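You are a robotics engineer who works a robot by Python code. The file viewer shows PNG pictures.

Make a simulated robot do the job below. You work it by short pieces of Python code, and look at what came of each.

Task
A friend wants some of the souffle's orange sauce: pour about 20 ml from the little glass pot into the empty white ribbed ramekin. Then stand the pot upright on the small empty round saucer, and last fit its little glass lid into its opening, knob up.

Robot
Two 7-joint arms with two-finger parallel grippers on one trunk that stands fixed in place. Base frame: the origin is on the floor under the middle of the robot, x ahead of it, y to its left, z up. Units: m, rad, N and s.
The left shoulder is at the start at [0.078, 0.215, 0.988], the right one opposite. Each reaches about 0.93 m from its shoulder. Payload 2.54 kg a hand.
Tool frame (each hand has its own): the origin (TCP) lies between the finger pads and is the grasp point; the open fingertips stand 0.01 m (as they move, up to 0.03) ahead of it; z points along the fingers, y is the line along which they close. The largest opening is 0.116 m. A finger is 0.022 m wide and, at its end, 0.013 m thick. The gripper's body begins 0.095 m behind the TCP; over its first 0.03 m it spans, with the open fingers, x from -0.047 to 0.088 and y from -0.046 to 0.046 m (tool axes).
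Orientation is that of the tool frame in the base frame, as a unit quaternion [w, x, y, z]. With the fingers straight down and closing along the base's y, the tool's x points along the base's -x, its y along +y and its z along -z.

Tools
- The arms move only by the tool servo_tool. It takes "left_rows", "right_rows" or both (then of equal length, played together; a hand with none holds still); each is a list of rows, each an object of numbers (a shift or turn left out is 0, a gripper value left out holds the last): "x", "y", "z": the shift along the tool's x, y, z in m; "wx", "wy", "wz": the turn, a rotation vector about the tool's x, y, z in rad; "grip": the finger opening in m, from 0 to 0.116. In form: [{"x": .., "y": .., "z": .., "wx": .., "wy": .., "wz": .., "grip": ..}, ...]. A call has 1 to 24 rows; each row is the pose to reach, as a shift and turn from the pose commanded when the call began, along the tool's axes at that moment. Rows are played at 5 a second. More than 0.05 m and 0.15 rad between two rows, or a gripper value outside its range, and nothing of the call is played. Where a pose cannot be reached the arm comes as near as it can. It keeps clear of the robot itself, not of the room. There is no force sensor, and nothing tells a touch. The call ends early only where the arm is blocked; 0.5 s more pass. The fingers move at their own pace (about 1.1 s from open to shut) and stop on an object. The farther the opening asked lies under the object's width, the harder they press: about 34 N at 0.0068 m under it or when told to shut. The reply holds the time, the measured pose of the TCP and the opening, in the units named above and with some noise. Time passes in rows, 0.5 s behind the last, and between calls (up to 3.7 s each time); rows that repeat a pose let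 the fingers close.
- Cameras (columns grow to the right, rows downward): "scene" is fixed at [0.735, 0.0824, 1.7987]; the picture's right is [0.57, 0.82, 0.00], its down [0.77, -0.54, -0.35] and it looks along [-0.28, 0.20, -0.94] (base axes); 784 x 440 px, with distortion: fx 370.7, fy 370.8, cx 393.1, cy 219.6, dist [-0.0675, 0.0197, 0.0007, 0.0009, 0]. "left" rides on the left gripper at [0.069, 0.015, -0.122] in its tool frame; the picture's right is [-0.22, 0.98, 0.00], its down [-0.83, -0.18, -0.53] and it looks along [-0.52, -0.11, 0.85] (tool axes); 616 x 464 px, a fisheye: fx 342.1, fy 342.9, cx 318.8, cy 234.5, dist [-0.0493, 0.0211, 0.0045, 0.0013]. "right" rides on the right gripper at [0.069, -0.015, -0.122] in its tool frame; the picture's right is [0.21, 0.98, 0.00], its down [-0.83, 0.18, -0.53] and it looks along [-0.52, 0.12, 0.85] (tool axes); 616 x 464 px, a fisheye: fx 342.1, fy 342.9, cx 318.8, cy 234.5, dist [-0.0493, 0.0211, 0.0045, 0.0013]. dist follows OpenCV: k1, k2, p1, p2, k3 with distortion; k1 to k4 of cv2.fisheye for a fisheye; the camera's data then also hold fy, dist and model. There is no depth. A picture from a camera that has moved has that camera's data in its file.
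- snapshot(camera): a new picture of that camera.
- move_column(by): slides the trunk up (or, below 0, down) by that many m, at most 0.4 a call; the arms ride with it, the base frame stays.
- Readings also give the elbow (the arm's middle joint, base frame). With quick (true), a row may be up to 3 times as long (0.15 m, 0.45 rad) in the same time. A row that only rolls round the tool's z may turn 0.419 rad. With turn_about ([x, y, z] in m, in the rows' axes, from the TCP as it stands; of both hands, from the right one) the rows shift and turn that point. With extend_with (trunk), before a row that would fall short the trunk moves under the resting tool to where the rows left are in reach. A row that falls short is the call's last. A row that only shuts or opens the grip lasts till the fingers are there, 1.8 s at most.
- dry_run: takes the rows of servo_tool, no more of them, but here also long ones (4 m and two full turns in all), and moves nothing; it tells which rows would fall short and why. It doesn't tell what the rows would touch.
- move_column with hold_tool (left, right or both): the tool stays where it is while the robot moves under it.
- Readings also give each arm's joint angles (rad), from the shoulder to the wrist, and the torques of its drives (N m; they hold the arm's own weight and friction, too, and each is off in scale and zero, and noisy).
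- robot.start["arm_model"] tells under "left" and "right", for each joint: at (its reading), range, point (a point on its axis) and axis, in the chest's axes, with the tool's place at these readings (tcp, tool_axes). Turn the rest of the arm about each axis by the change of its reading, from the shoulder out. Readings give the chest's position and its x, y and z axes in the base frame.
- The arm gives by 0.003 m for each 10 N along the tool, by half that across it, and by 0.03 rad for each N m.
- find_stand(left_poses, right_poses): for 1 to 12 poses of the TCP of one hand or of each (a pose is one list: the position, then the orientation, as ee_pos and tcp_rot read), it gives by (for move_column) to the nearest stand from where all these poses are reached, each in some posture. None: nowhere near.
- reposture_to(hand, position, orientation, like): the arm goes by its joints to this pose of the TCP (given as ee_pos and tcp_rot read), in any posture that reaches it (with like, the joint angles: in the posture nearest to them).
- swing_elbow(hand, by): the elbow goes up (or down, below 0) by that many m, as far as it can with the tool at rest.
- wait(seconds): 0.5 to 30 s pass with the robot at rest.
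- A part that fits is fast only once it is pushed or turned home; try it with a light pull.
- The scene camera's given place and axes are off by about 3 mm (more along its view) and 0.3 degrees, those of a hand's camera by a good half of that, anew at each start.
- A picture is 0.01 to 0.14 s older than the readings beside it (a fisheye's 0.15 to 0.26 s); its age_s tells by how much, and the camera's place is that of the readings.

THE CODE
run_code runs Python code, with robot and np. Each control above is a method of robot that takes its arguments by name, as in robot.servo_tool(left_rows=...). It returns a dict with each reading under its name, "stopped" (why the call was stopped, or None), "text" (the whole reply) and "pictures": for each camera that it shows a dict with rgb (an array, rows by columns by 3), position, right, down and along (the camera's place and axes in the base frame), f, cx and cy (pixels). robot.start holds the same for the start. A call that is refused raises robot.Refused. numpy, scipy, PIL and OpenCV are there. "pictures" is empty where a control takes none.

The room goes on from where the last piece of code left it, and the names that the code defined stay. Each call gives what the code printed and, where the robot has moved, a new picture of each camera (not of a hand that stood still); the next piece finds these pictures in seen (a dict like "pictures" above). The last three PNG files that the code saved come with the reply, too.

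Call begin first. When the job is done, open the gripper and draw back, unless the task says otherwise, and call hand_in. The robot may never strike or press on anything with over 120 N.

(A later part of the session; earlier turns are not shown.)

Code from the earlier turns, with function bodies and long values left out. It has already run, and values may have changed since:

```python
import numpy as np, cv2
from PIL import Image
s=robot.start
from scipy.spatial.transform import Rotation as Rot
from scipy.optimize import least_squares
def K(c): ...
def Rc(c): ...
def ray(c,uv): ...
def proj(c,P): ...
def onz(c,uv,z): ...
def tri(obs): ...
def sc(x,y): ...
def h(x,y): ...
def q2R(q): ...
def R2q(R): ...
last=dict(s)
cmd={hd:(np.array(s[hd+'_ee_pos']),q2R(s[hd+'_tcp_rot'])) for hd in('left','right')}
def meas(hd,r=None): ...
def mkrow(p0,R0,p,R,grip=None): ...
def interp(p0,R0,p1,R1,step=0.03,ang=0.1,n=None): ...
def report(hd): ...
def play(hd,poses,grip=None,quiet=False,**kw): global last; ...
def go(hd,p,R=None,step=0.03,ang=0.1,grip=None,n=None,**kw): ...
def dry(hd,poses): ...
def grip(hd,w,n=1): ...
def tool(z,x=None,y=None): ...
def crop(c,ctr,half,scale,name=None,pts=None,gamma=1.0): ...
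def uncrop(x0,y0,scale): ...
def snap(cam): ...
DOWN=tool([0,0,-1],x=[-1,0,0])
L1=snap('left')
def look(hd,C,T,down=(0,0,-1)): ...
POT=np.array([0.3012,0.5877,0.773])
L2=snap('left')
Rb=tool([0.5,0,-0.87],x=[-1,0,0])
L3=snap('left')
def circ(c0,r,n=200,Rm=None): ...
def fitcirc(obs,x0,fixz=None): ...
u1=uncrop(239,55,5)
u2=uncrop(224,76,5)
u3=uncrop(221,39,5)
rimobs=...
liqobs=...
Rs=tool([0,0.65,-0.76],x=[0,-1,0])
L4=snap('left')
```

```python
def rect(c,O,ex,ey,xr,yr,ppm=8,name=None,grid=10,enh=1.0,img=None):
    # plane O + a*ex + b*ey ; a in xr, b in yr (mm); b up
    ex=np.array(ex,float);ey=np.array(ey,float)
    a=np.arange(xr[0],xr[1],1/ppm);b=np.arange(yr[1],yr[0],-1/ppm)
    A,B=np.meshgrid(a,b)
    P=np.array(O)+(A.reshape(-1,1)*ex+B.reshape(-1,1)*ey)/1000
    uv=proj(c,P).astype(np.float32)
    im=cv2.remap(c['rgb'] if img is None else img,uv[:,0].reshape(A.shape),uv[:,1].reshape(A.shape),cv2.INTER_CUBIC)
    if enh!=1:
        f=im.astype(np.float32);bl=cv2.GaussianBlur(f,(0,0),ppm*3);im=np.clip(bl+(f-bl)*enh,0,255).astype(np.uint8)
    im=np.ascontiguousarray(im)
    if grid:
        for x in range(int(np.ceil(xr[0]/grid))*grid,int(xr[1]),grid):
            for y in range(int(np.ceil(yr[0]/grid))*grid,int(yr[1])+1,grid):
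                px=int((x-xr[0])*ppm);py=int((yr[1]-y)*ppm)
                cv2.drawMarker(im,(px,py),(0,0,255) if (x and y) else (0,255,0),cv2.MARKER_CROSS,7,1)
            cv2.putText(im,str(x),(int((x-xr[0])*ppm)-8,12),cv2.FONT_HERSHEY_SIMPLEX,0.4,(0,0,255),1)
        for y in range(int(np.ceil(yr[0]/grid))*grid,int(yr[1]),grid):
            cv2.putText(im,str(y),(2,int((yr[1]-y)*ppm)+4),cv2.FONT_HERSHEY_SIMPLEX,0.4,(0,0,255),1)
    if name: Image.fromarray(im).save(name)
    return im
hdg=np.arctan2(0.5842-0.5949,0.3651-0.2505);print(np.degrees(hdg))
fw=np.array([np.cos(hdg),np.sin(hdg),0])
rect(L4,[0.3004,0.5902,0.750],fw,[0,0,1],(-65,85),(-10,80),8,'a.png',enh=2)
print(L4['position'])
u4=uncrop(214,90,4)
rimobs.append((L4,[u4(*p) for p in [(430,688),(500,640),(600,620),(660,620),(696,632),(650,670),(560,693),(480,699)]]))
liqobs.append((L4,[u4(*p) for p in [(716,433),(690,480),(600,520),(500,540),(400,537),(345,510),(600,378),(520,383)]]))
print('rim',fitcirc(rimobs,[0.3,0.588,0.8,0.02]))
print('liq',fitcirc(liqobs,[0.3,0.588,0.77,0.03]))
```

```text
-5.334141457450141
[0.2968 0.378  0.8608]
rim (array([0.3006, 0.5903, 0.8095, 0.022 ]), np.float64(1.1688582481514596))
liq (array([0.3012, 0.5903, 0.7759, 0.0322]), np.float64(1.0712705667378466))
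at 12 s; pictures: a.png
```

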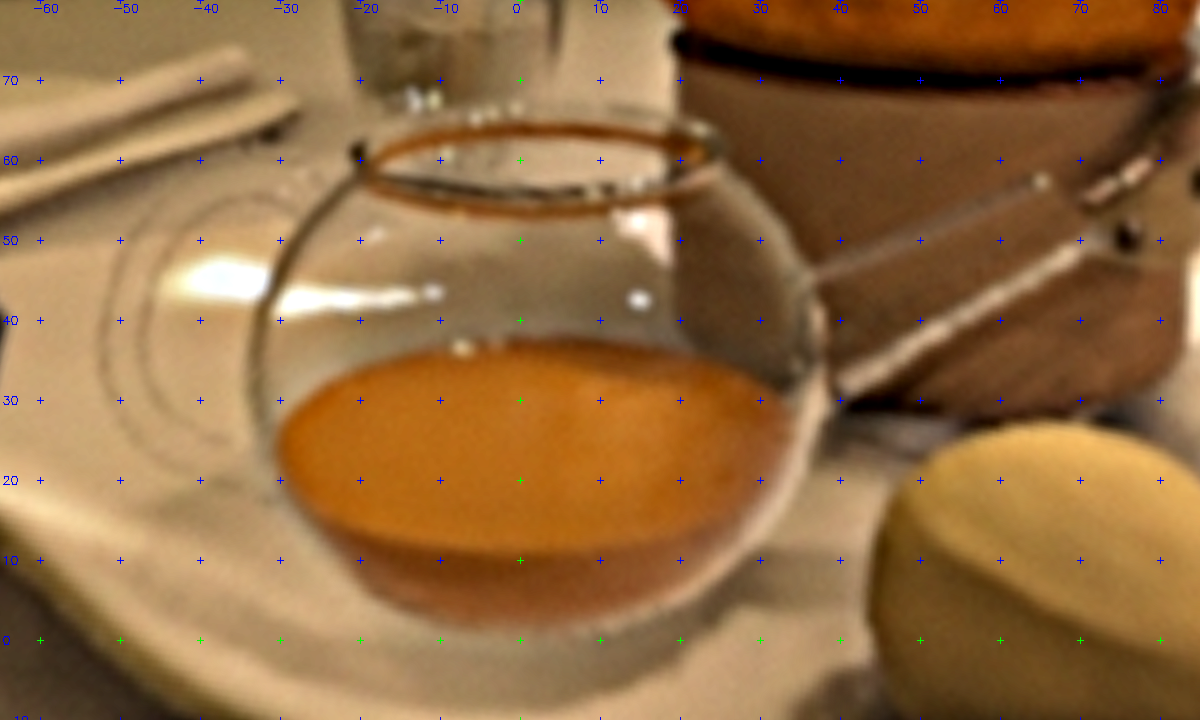

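```python
go('left',[0.31,0.49,0.92],tool([0,0,-1],x=[0,-1,0]))
go('left',[0.45,0.48,0.95],DOWN,ang=0.14)
go('left',[0.62,0.54,0.88],DOWN)
SAU=np.array([0.6665,0.5492,0.7497]);RAM=np.array([0.7047,0.0336,0.7859]);LID=np.array([0.7645,0.3067,0.7497])
L5=snap('left'); crop(L5,SAU,130,4,'a.png')
dry('right',[([0.67,0.04,0.88],DOWN)])
go('right',[0.60,0.04,0.98],DOWN)
go('right',[0.68,0.04,0.87],DOWN)
R1=snap('right'); crop(R1,RAM,110,5,'b.png');
```

```text
left t 13.8 p [0.3114 0.4893 0.9193] err mm [ 1.4 -0.7 -0.7] rot err [-0.004 -0.004 -0.003] grip 0.1159 q [0.621, 2.244, -0.543, 2.037, 2.133, -1.491, 1.63] elbow [-0.0284, 0.4961, 1.17] chest z 0.9895
left t 16.7 p [0.4513 0.4791 0.9497] err mm [ 1.3 -0.9 -0.3] rot err [ 0.006  0.002 -0.002] grip 0.1159 q [-0.119, 2.039, 0.265, 1.651, 2.04, -1.655, 0.188] elbow [0.1164, 0.5247, 1.1458] chest z 0.9895
left t 18.5 p [0.6205 0.5396 0.879 ] err mm [ 0.5 -0.4 -1. ] rot err [0.002 0.002 0.   ] grip 0.1159 q [-0.929, 2.358, 0.527, 0.846, 2.258, -1.494, -0.202] elbow [0.2944, 0.4573, 1.1275] chest z 0.9895
crop origin 213 56 scale 4
every row is in reach
right t 20.9 p [0.5993 0.0401 0.9781] err mm [-0.7  0.1 -1.9] rot err [0.002 0.004 0.004] grip 0.1159 q [1.986, 0.079, -1.588, 1.014, -1.218, 1.801, -2.169] elbow [0.4012, -0.2225, 1.1304] chest z 0.989
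right t 22.4 p [0.6788 0.0398 0.869 ] err mm [-1.2 -0.2 -1. ] rot err [0.004 0.004 0.004] grip 0.1159 q [1.808, -0.063, -1.702, 0.677, -1.307, 1.667, -2.407] elbow [0.4187, -0.1731, 1.0666] chest z 0.9872
crop origin 192 79 scale 5
at 22 s; pictures: scene, right, left, a.png, b.png
```

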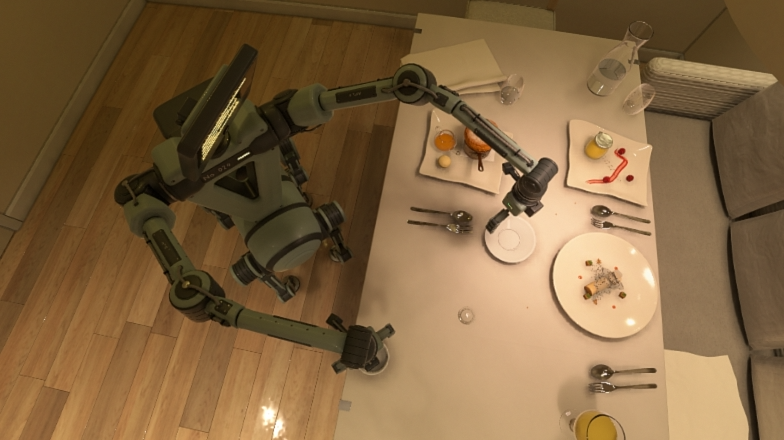

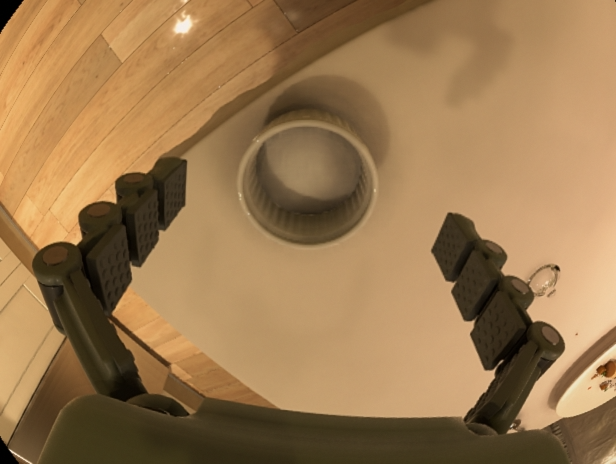

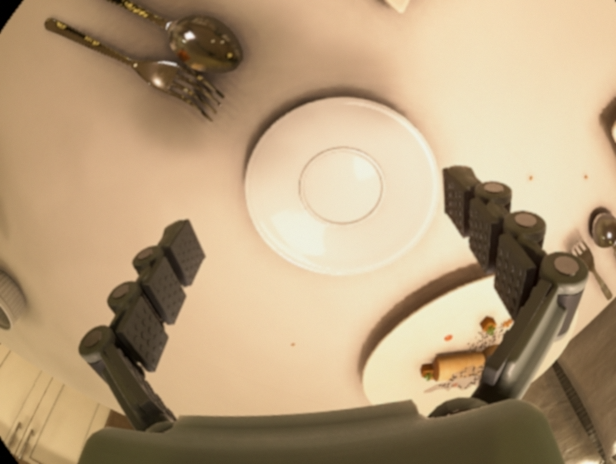

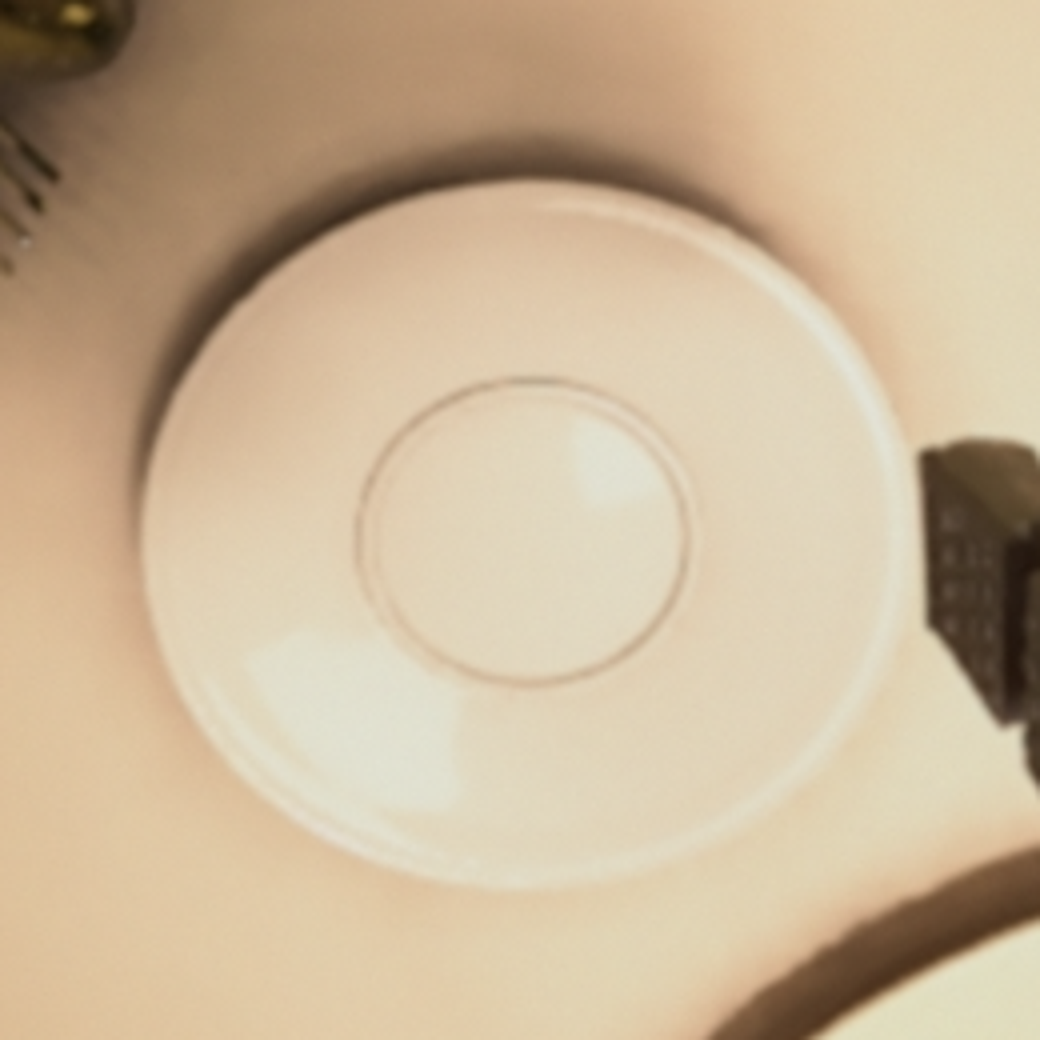

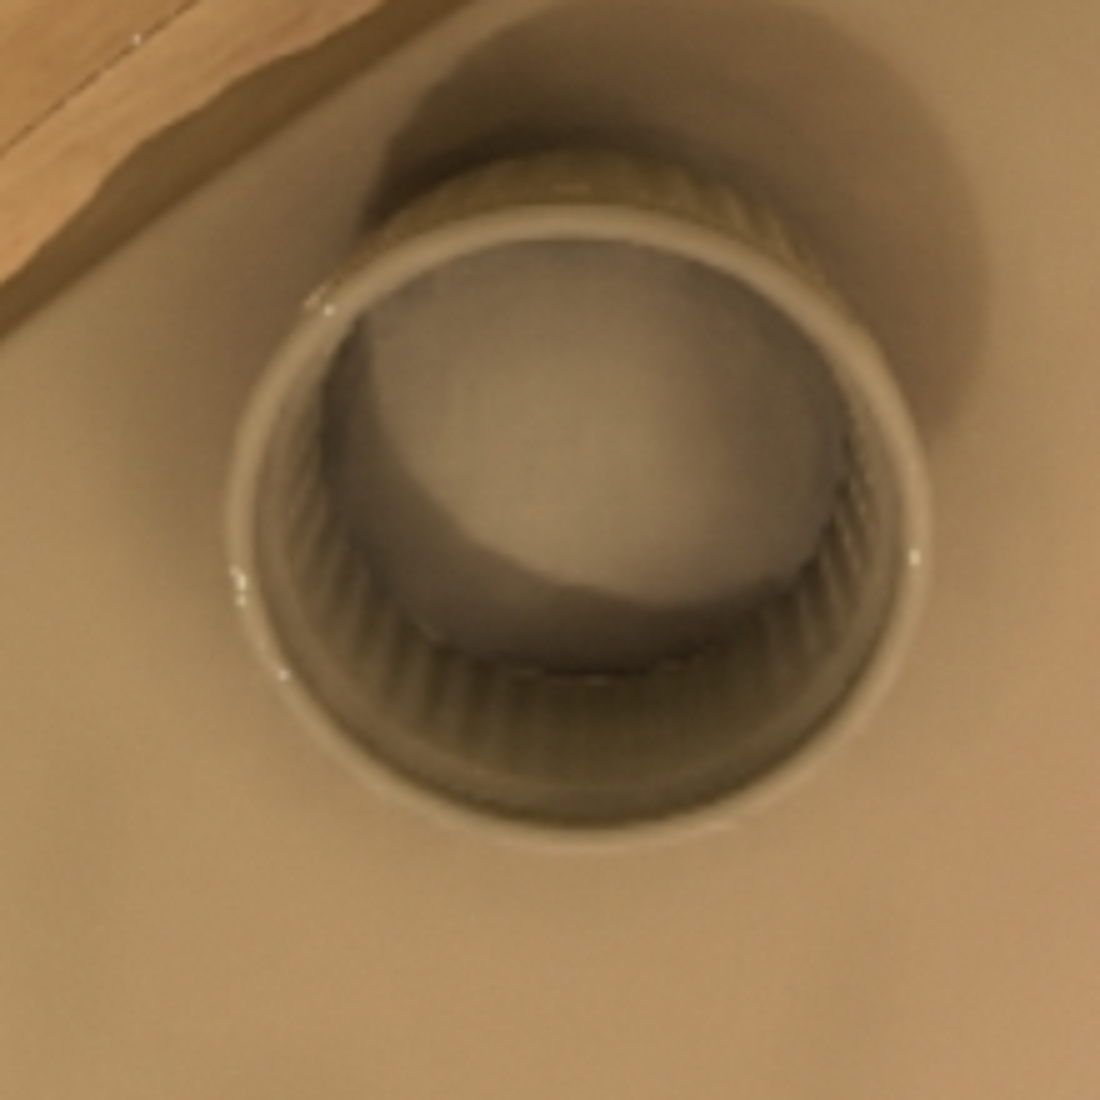

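```python
Rv=tool([0.0,0.6,-0.8],x=[0,1,0])   # camera on top, looks nearly straight down
Rlow=tool([0.0,0.45,-0.89],x=[0,-1,0])
dry('right',[([0.66,-0.02,0.90],tool([0,0,-1],x=[0,-1,0])),([0.69,-0.02,0.84],Rlow)])
dry('right',[([0.66,-0.02,0.90],tool([0,0,-1],x=[0,1,0])),([0.70,0.04,0.85],Rv)])
Rl=tool([0.34,0,-0.94],x=[-1,0,0])
dry('left',[([0.72,0.31,0.88],Rl),([0.745,0.31,0.80],Rl),([0.7645,0.3067,0.77],Rl)])
for a in (0,5,10,15):
    print(a); dry('left',[([0.7645,0.3067,0.78],tool([np.sin(np.radians(a)),0,-np.cos(np.radians(a))],x=[-1,0,0]))])
```

```text
right hand would fall short: row 1, 2 (row 1: joint 7 at its end (1 is at the shoulder); short by 0.04 m and 0.908 rad; another posture of the arm reaches the last pose; with extend_with the robot looks for a place from which the rows are in reach)
every row is in reach
left hand would fall short: row 3 (row 3: joint 1, 2 at its end (1 is at the shoulder); short by 0.017 m and 0.0 rad; another posture of the arm reaches the last pose; with extend_with the robot looks for a place from which the rows are in reach)
0
left hand would fall short: row 1 (row 1: joint 1, 2 at its end (1 is at the shoulder); short by 0.134 m and 0.0 rad; no clear posture reaches the last pose from here; it does with the tool turned by [0.0, -0.262, 0.0] rad about the base axes; with extend_with the robot looks for a place from which the rows are in reach)
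5
left hand would fall short: row 1 (row 1: joint 1, 2 at its end (1 is at the shoulder); short by 0.11 m and 0.035 rad; another posture of the arm reaches the last pose; with extend_with the robot looks for a place from which the rows are in reach)
10
left hand would fall short: row 1 (row 1: joint 1, 2 at its end (1 is at the shoulder); short by 0.079 m and 0.052 rad; another posture of the arm reaches the last pose; with extend_with the robot looks for a place from which the rows are in reach)
15
left hand would fall short: row 1 (row 1: joint 1, 2 at its end (1 is at the shoulder); short by 0.048 m and 0.035 rad; another posture of the arm reaches the last pose; with extend_with the robot looks for a place from which the rows are in reach)
at 22 s; pictures: scene
```

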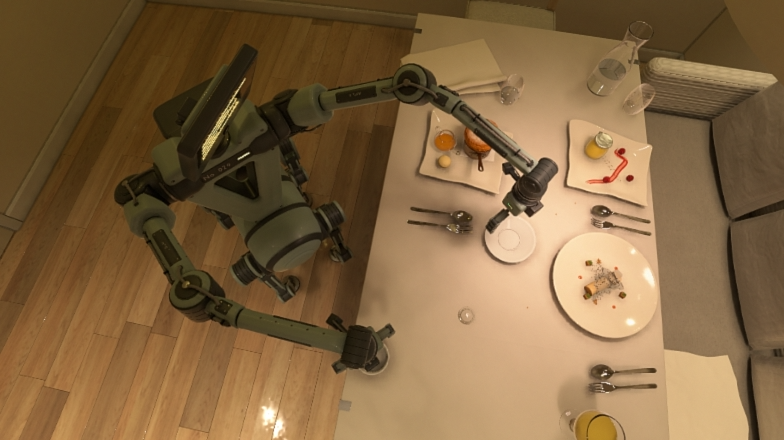

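```python
AM=s['arm_model']
def fk(hd,q,chest=None,full=False):
    m=AM[hd]; ch=np.array(chest if chest is not None else last['chest position'])
    Rm=np.eye(3);t=np.zeros(3);pts=[]
    for i in range(7):
        a=np.array(m['axis'][i]);a=a/np.linalg.norm(a);p=np.array(m['point'][i])
        pts.append(Rm@p+t+ch)
        Ri=Rot.from_rotvec(a*(q[i]-m['at'][i])).as_matrix()
        t=t+Rm@(p-Ri@p);Rm=Rm@Ri
    P=Rm@np.array(m['tcp'])+t+ch
    R=Rot.from_matrix(Rm@np.array(m['tool_axes']).T)
    return (P,R,pts) if full else (P,R)
def ik(hd,p,R,q0,chest=None,w=0.002):
    rg=np.array(AM[hd]['range']);q0=np.clip(q0,rg[:,0]+1e-3,rg[:,1]-1e-3)
    def res(q):
        P,Rr=fk(hd,q,chest)
        return np.r_[P-p,0.2*(Rr*R.inv()).as_rotvec(),w*(q-q0)]
    f=least_squares(res,q0,bounds=(rg[:,0],rg[:,1]))
    return f.x,np.linalg.norm(f.fun[:3]),np.linalg.norm(f.fun[3:6])/0.2
for hd in('left','right'):
    P,R=fk(hd,last[hd+'_joint angles']);print(P-meas(hd)[0],(R*meas(hd)[1].inv()).as_rotvec())
def lean(deg,head=0):
    return Rot.from_euler('z',head,degrees=True)*tool([np.sin(np.radians(deg)),0,-np.cos(np.radians(deg))],x=[-1,0,0])
rng=np.random.default_rng(0)
def sols(hd,p,R,n=12,chest=None):
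    rg=np.array(AM[hd]['range'])
    for i in range(n):
        q,e,er=ik(hd,np.array(p),R,rng.uniform(rg[:,0],rg[:,1]),chest)
        if e<0.002 and er<0.02: print('  ',np.round(q,2),'elbow',np.round(fk(hd,q,chest,True)[2][3],3))
for nm,p,R in [('pot',[0.3,0.59,0.785],lean(20,-5)),('pour',[0.64,0.06,0.83],lean(-10,-20)),('lid',[0.7645,0.3067,0.775],lean(10,0))]:
    print(nm);sols('left',p,R)
m=AM['left'];print(np.linalg.norm(np.array(m['point'][3])-m['point'][1]),np.linalg.norm(np.array(m['point'][3])-m['point'][5]))
```

```text
[-0.0014  0.0003  0.0016] [-0.0001 -0.0011 -0.0005]
[ 0.      0.0006 -0.0003] [-0.0036 -0.001  -0.0016]
pot
   [-0.04  2.57 -1.14  2.    0.29  0.52  1.59] elbow [0.097 0.422 1.27 ]
   [ 2.9   0.5   1.98  2.   -2.45 -0.61 -1.87] elbow [0.158 0.398 1.275]
   [ 2.22  0.29  1.79  2.   -1.75 -1.21 -2.3 ] elbow [0.342 0.334 1.184]
   [-0.83  0.91  1.32  2.   -1.73  1.74  2.84] elbow [-0.067  0.503  0.848]
   [-0.43  0.82  1.2   2.   -1.93  2.01  2.77] elbow [-0.009  0.485  0.78 ]
   [-0.03  2.56 -1.14  2.   -2.86 -0.52 -1.54] elbow [0.095 0.422 1.27 ]
   [-0.04  2.57 -1.14  2.   -2.85 -0.52 -1.55] elbow [0.097 0.422 1.27 ]
   [-0.43  0.82  1.2   2.    1.21 -2.01 -0.38] elbow [-0.009  0.485  0.78 ]
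   [ 1.36  2.2  -1.43  2.    1.78 -1.16 -0.31] elbow [-0.109  0.51   1.029]
pour
   [ 1.51  0.17 -1.18  0.97  1.37 -2.01  0.43] elbow [0.425 0.257 0.974]
   [ 1.51  0.17 -1.18  0.97  1.37 -2.01  0.43] elbow [0.425 0.256 0.974]
   [ 1.51  0.17 -1.18  0.97  1.37 -2.01  0.43] elbow [0.425 0.257 0.974]
   [ 1.74  0.2  -1.67  0.97 -1.32  1.77 -2.72] elbow [0.419 0.267 1.045]
lid
   [ 1.76 -0.21  2.01  0.79  1.24  1.28  2.62] elbow [0.418 0.16  1.045]
   [ 1.23  0.28 -0.34  0.78  0.45 -1.79  0.03] elbow [0.402 0.308 0.893]
   [ 1.6  -0.25  1.58  0.78 -1.5  -1.44 -0.54] elbow [0.421 0.15  0.998]
   [ 1.89 -0.12  2.41  0.78  0.83  1.15  2.71] elbow [0.414 0.187 1.082]
   [ 1.65  0.52 -1.71  0.79  1.64 -1.38  0.26] elbow [0.389 0.374 1.01 ]
0.35053678836892427 0.3406342906989841
at 22 s; pictures: none, as the robot has not moved
```

```python
go('left',[0.55,0.50,0.99],DOWN)
go('right',[0.66,0.02,0.90],tool([0,0,-1],x=[0,1,0]),ang=0.14)
go('right',[0.70,0.04,0.85],Rv)
R2=snap('right'); crop(R2,RAM,110,5,'a.png')
Rv2=tool([0.0,0.95,-0.3],x=[0,0,1])
dry('right',[([0.70,-0.04,0.84],Rv2)])
go('right',[0.70,-0.04,0.84],Rv2)
R3=snap('right'); crop(R3,RAM,110,5,'b.png');
```

```text
left t 23.9 p [0.5528 0.5013 0.9901] err mm [2.8 1.3 0.1] rot err [0.006 0.    0.002] grip 0.1159 q [-0.524, 2.295, 0.452, 1.161, 2.203, -1.644, -0.031] elbow [0.2124, 0.4718, 1.1829] chest z 0.9879
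right t 26.9 p [0.6595 0.0206 0.8983] err mm [-0.5  0.6 -1.7] rot err [-0.001  0.001  0.   ] grip 0.1159 q [1.892, 0.044, -1.744, 0.86, -1.225, 1.665, -0.766] elbow [0.4101, -0.2078, 1.0947] chest z 0.9879
right t 28.7 p [0.7008 0.0407 0.849 ] err mm [ 0.8  0.7 -1. ] rot err [ 0.003 -0.002  0.001] grip 0.1159 q [1.635, 0.279, -1.534, 0.932, -1.028, 1.267, -0.981] elbow [0.4185, -0.2932, 1.0093] chest z 0.9866
crop origin 200 134 scale 5
every row is in reach
right t 30.5 p [ 0.6995 -0.0406  0.8408] err mm [-0.5 -0.6  0.8] rot err [0.001 0.    0.   ] grip 0.1159 q [1.274, 0.532, -1.189, 0.981, -0.681, 1.208, -1.405] elbow [0.3803, -0.3776, 0.9044] chest z 0.9866
crop origin 205 85 scale 5
at 30 s; pictures: scene, right, left, a.png, b.png
```

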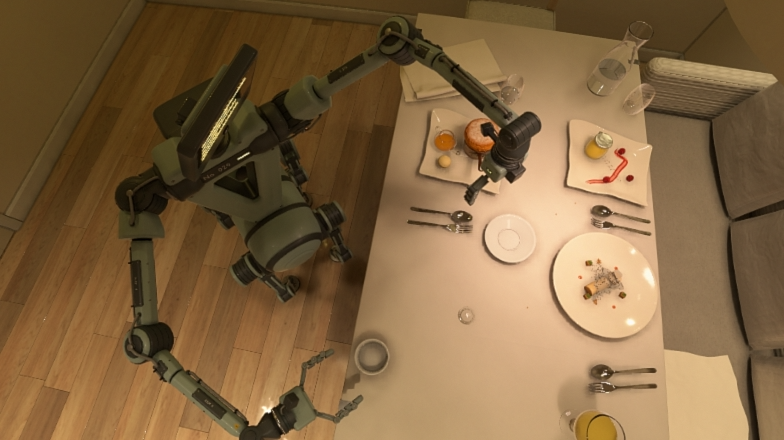

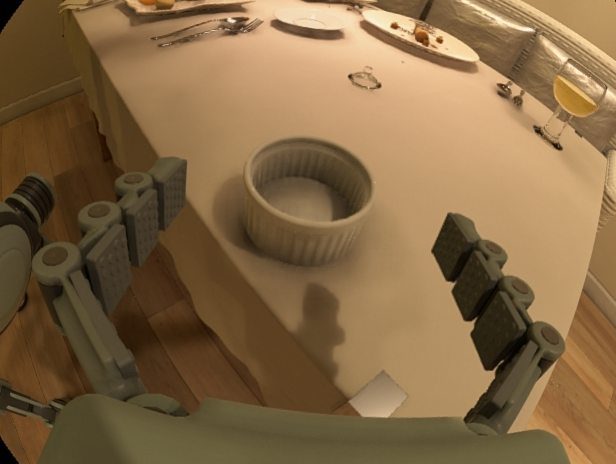

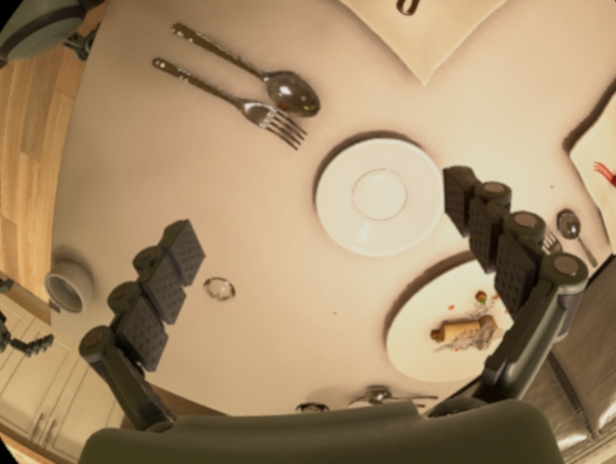

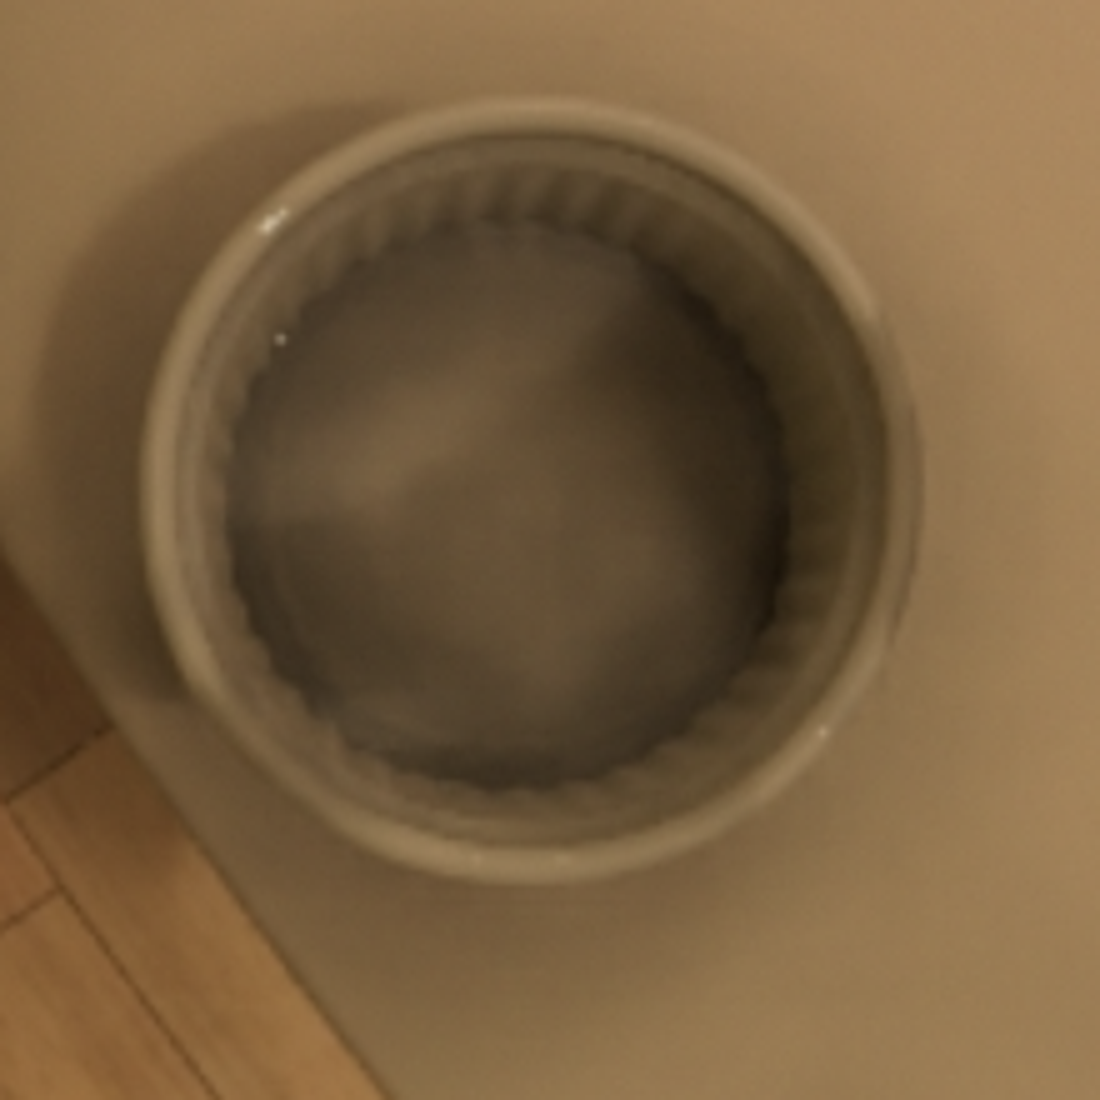

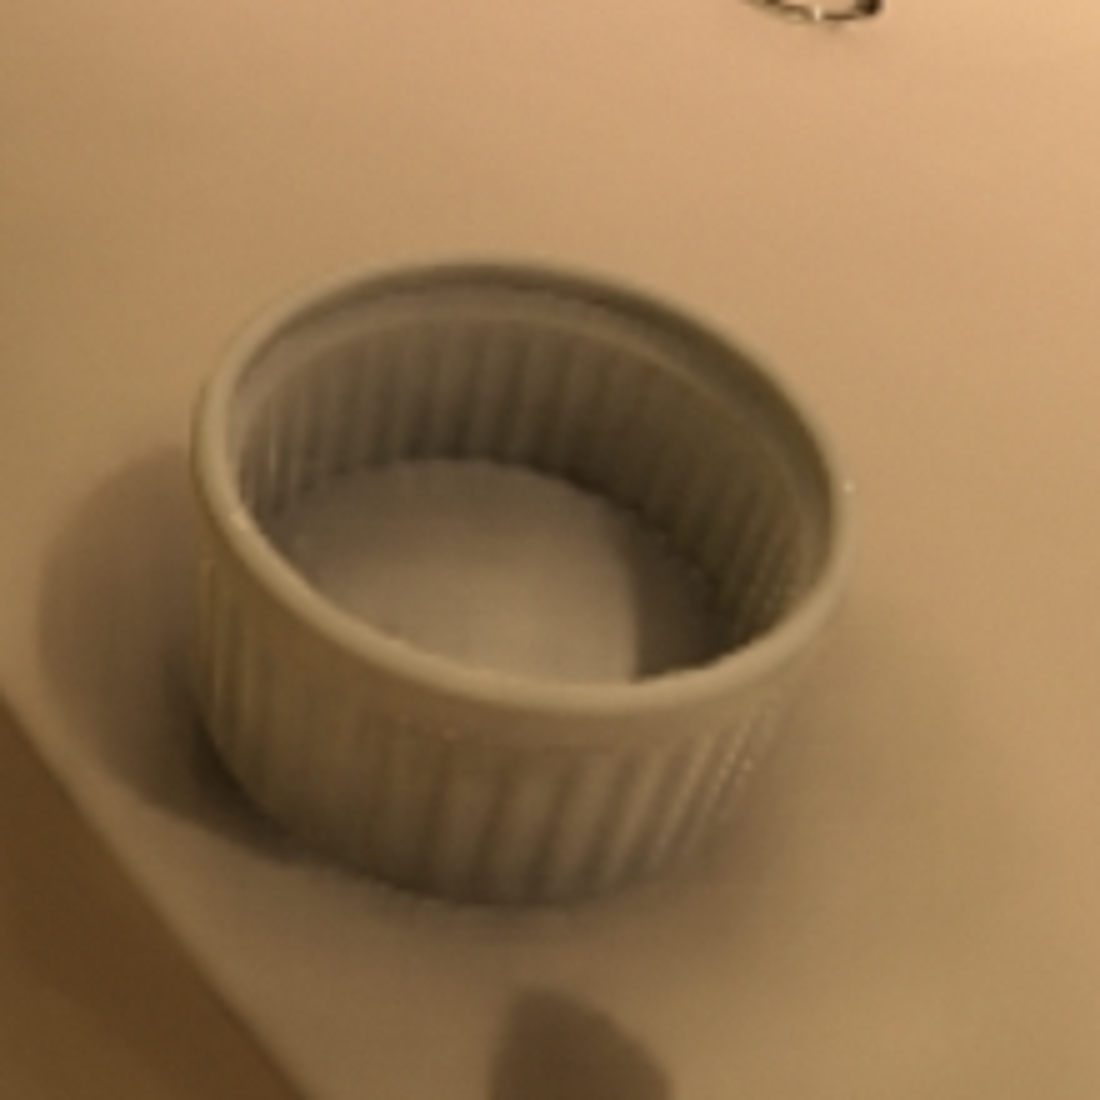

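```python
r1=uncrop(192,79,5);r2=uncrop(200,134,5);r3=uncrop(205,85,5)
ramrim=[(R1,[r1(*p) for p in [(575,221),(350,297),(240,530),(330,735),(580,840),(820,745),(917,530),(830,330)]]),
(R2,[r2(*p) for p in [(540,114),(270,222),(159,490),(250,745),(530,866),(790,765),(904,490),(800,228)]]),
(R3,[r3(*p) for p in [(490,265),(280,315),(214,440),(310,610),(580,698),(780,645),(843,520),(730,345)]])]
print('rim',fitcirc(ramrim,[0.7047,0.0336,0.786,0.04]))
ramfl=[(R1,[r1(*p) for p in [(570,674),(430,632),(345,530),(323,420),(700,650),(810,560),(845,450)]]),
(R2,[r2(*p) for p in [(510,222),(300,310),(227,500),(300,698),(510,790),(720,700),(791,510),(715,305)]]),
(R3,[r3(*p) for p in [(440,457),(320,480),(560,475),(650,520),(720,590)]])]
print('floor',fitcirc(ramfl,[0.7047,0.0336,0.75,0.034]))
print('base',fitcirc([(R1,[r1(*p) for p in [(570,148),(450,178),(700,175)]]),(R3,[r3(*p) for p in [(510,906),(400,885),(270,820),(620,890),(700,845)]])],[0.7047,0.0336,0.745,0.036]))
# saucer
L6=seen['left']
u5=uncrop(213,56,4)
sauin=[(L5,[u5(*p) for p in [(530,380),(405,425),(357,540),(410,645),(530,686),(645,640),(688,535),(640,425)]])]
crop(L6,SAU,80,6,'a.png')
Rl=lean(25,0)
q,e,er=ik('left',np.array([0.60,0.36,0.98]),Rl,np.array([1.65,0.7,-1.7,1.2,1.64,-1.38,0.26]));print(q,e,er)
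def repost(hd,p,R,like):
    global last
    r=robot.reposture_to(hand=hd,position=[float(x) for x in p],orientation=R2q(R),like=[float(x) for x in like]);last=r
    if r['stopped']: print('STOPPED',r['text']); cmd[hd]=meas(hd)
    else: cmd[hd]=(np.array(p,float),R)
    report(hd)
repost('left',[0.60,0.36,0.98],Rl,q)
```

```text
rim (array([0.6996, 0.0383, 0.7984, 0.0427]), np.float64(2.181305799825571))
floor (array([0.6995, 0.0385, 0.7642, 0.0374]), np.float64(2.550778735185538))
base (array([0.6984, 0.0353, 0.7616, 0.0434]), np.float64(0.2954778714588174))
crop origin 299 115 scale 6
[ 1.9928  1.1191 -1.5286  1.674   1.5678 -1.6006  0.5547] 1.4180152315489257e-05 7.740207419262442e-05
left t 36.0 p [0.6008 0.3594 0.9815] err mm [ 0.8 -0.6  1.5] rot err [-0.     0.001  0.002] grip 0.1159 q [1.923, 1.117, -1.436, 1.672, 1.541, -1.632, 0.553] elbow [0.2384, 0.5223, 1.0478] chest z 0.9856
at 36 s; pictures: scene, left, a.png
```

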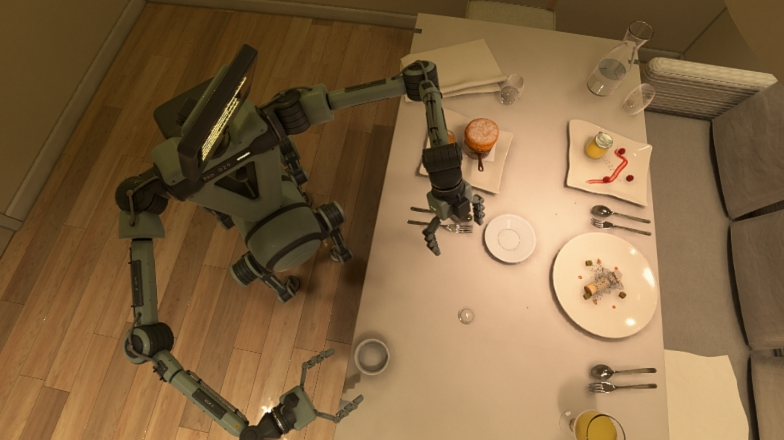

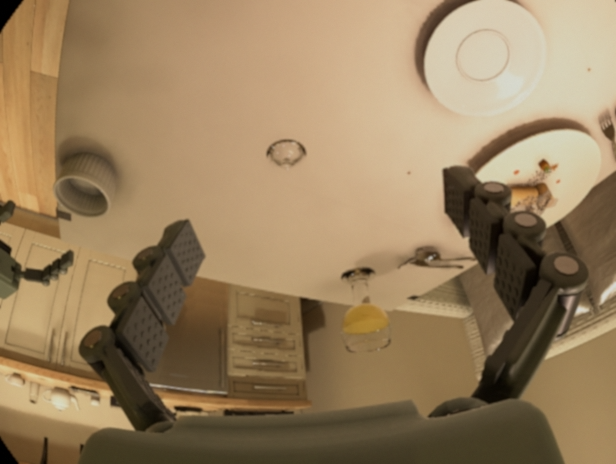

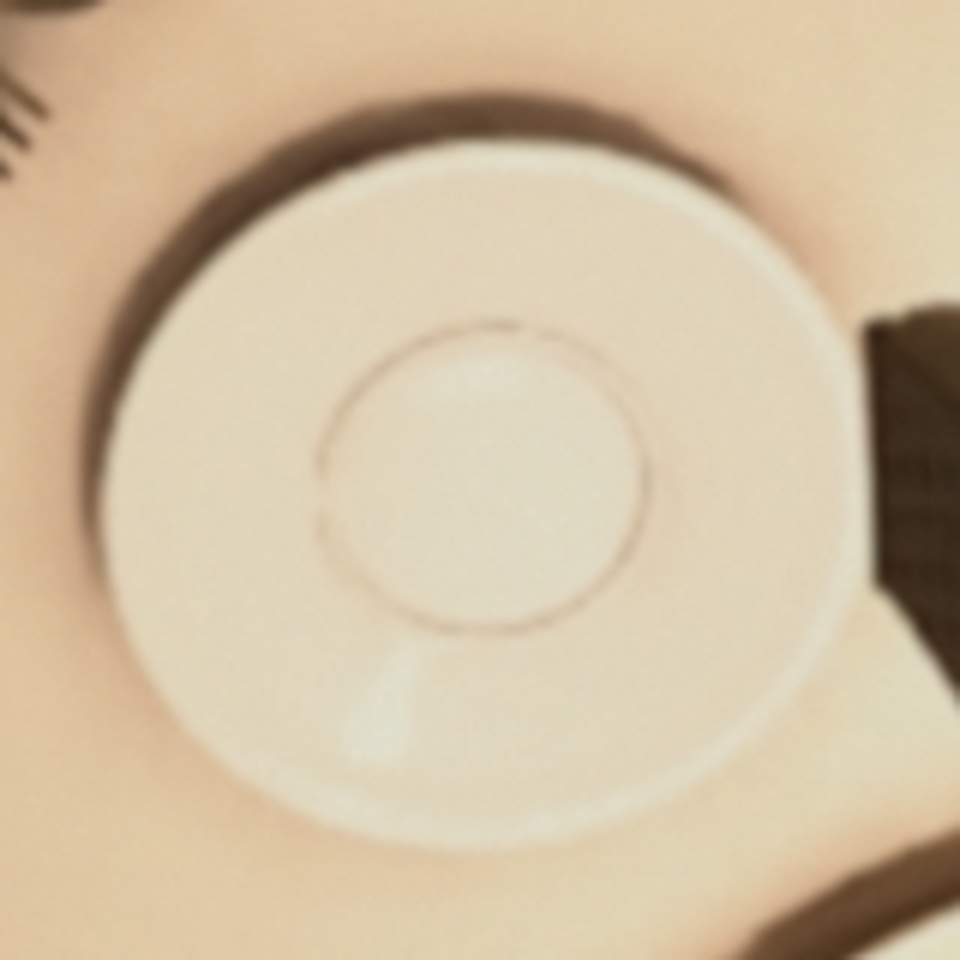

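```python
cs=[snap('right') for i in range(5)]
for c in [R3]+cs: print(c['position'],c['along'],c['age_s'])
g=lambda c:cv2.cvtColor(c['rgb'],cv2.COLOR_RGB2GRAY).astype(np.float32)[110:280,220:400]
for c in cs: print(cv2.phaseCorrelate(g(R3),g(c)))
def snapn(cam,n=4,wait=0.6):
    global last
    if wait: last=robot.wait(seconds=wait)
    rs=[robot.snapshot(camera=cam) for i in range(n)]
    cs=[r['pictures'][cam] for r in rs]
    c=dict(cs[-1]); c['position']=np.mean([k['position'] for k in cs],0)
    Rm=Rot.from_matrix(np.array([Rc(k) for k in cs])).mean().as_matrix()
    c['right'],c['down'],c['along']=Rm[:,0],Rm[:,1],Rm[:,2]
    c['rgb']=np.round(np.mean([k['rgb'].astype(np.float32) for k in cs],0)).astype(np.uint8)
    c['cam']=cam
    return c
r=robot.snapshot(camera='right');print(r.keys(),r['text'])
```

```text
[ 0.6849 -0.1354  0.9423] [ 0.1171  0.6492 -0.7515] 0.198
[ 0.685  -0.1352  0.9423] [ 0.1168  0.648  -0.7526] 0.201
[ 0.685  -0.1352  0.9423] [ 0.1168  0.648  -0.7526] 0.201
[ 0.685  -0.1352  0.9423] [ 0.1168  0.648  -0.7526] 0.201
[ 0.685  -0.1352  0.9423] [ 0.1168  0.648  -0.7526] 0.201
[ 0.685  -0.1352  0.9423] [ 0.1168  0.648  -0.7526] 0.201
((-0.4901573127306307, 1.4924573129008394), 1.1367734558199658)
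((-0.502155282848932, 1.5163864283485395), 1.1322329820232626)
((-0.4810579436913116, 1.5060534761946514), 1.138921760511987)
((-0.5045526627527153, 1.514432286089587), 1.1442270270689034)
((-0.4839127124162701, 1.4910839898061994), 1.1328275044759115)
dict_keys(['stopped', 'text', 'taken', 'pictures']) taken
at 36 s; pictures: none, as the robot has not moved
```

```python
for i in range(4):
    r=robot.wait(seconds=0.5);c=snap('right');print(r['right_ee_pos'],r['right_tcp_rot'],c['position'],c['along'])
R3=snapn('right')
go('right',[0.70,0.04,0.85],Rv);R2=snapn('right')
go('right',[0.66,0.02,0.90],tool([0,0,-1],x=[0,1,0]))
go('right',[0.68,0.04,0.87],DOWN,ang=0.14);R1=snapn('right')
crop(R1,(302,189),110,5,'a.png');crop(R2,(310,244),110,5,'b.png');crop(R3,(315,195),110,5,'c.png');
```

```text
[0.6996, -0.0405, 0.8405] [-0.417, 0.572, 0.568, 0.42] [ 0.685  -0.1351  0.9422] [ 0.1166  0.648  -0.7526]
[0.6996, -0.0404, 0.8406] [-0.417, 0.571, 0.57, 0.418] [ 0.685  -0.135   0.9422] [ 0.1166  0.6481 -0.7526]
[0.6996, -0.0404, 0.8406] [-0.417, 0.571, 0.57, 0.418] [ 0.685  -0.135   0.9422] [ 0.1166  0.6481 -0.7526]
[0.6996, -0.0404, 0.8406] [-0.417, 0.571, 0.57, 0.418] [ 0.685  -0.135   0.9423] [ 0.1166  0.6481 -0.7526]
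right t 40.5 p [0.6999 0.0403 0.8486] err mm [-0.1  0.3 -1.4] rot err [-0.004 -0.003 -0.001] grip 0.1159 q [1.63, 0.281, -1.532, 0.937, -1.038, 1.264, -0.974] elbow [0.4195, -0.2941, 1.012] chest z 0.9894
right t 43.1 p [0.6599 0.0193 0.8994] err mm [-0.1 -0.7 -0.6] rot err [ 0.    -0.    -0.001] grip 0.1159 q [1.895, 0.042, -1.752, 0.857, -1.218, 1.66, -0.768] elbow [0.414, -0.2069, 1.0961] chest z 0.9894
right t 45.8 p [0.6808 0.0381 0.8689] err mm [ 0.8 -1.9 -1.1] rot err [ 0.004  0.002 -0.002] grip 0.1159 q [1.794, -0.065, -1.67, 0.668, -1.339, 1.677, -2.407] elbow [0.4174, -0.1725, 1.064] chest z 0.9894
crop origin 192 79 scale 5
crop origin 200 134 scale 5
crop origin 205 85 scale 5
at 46 s; pictures: scene, right, a.png, b.png, c.png
```

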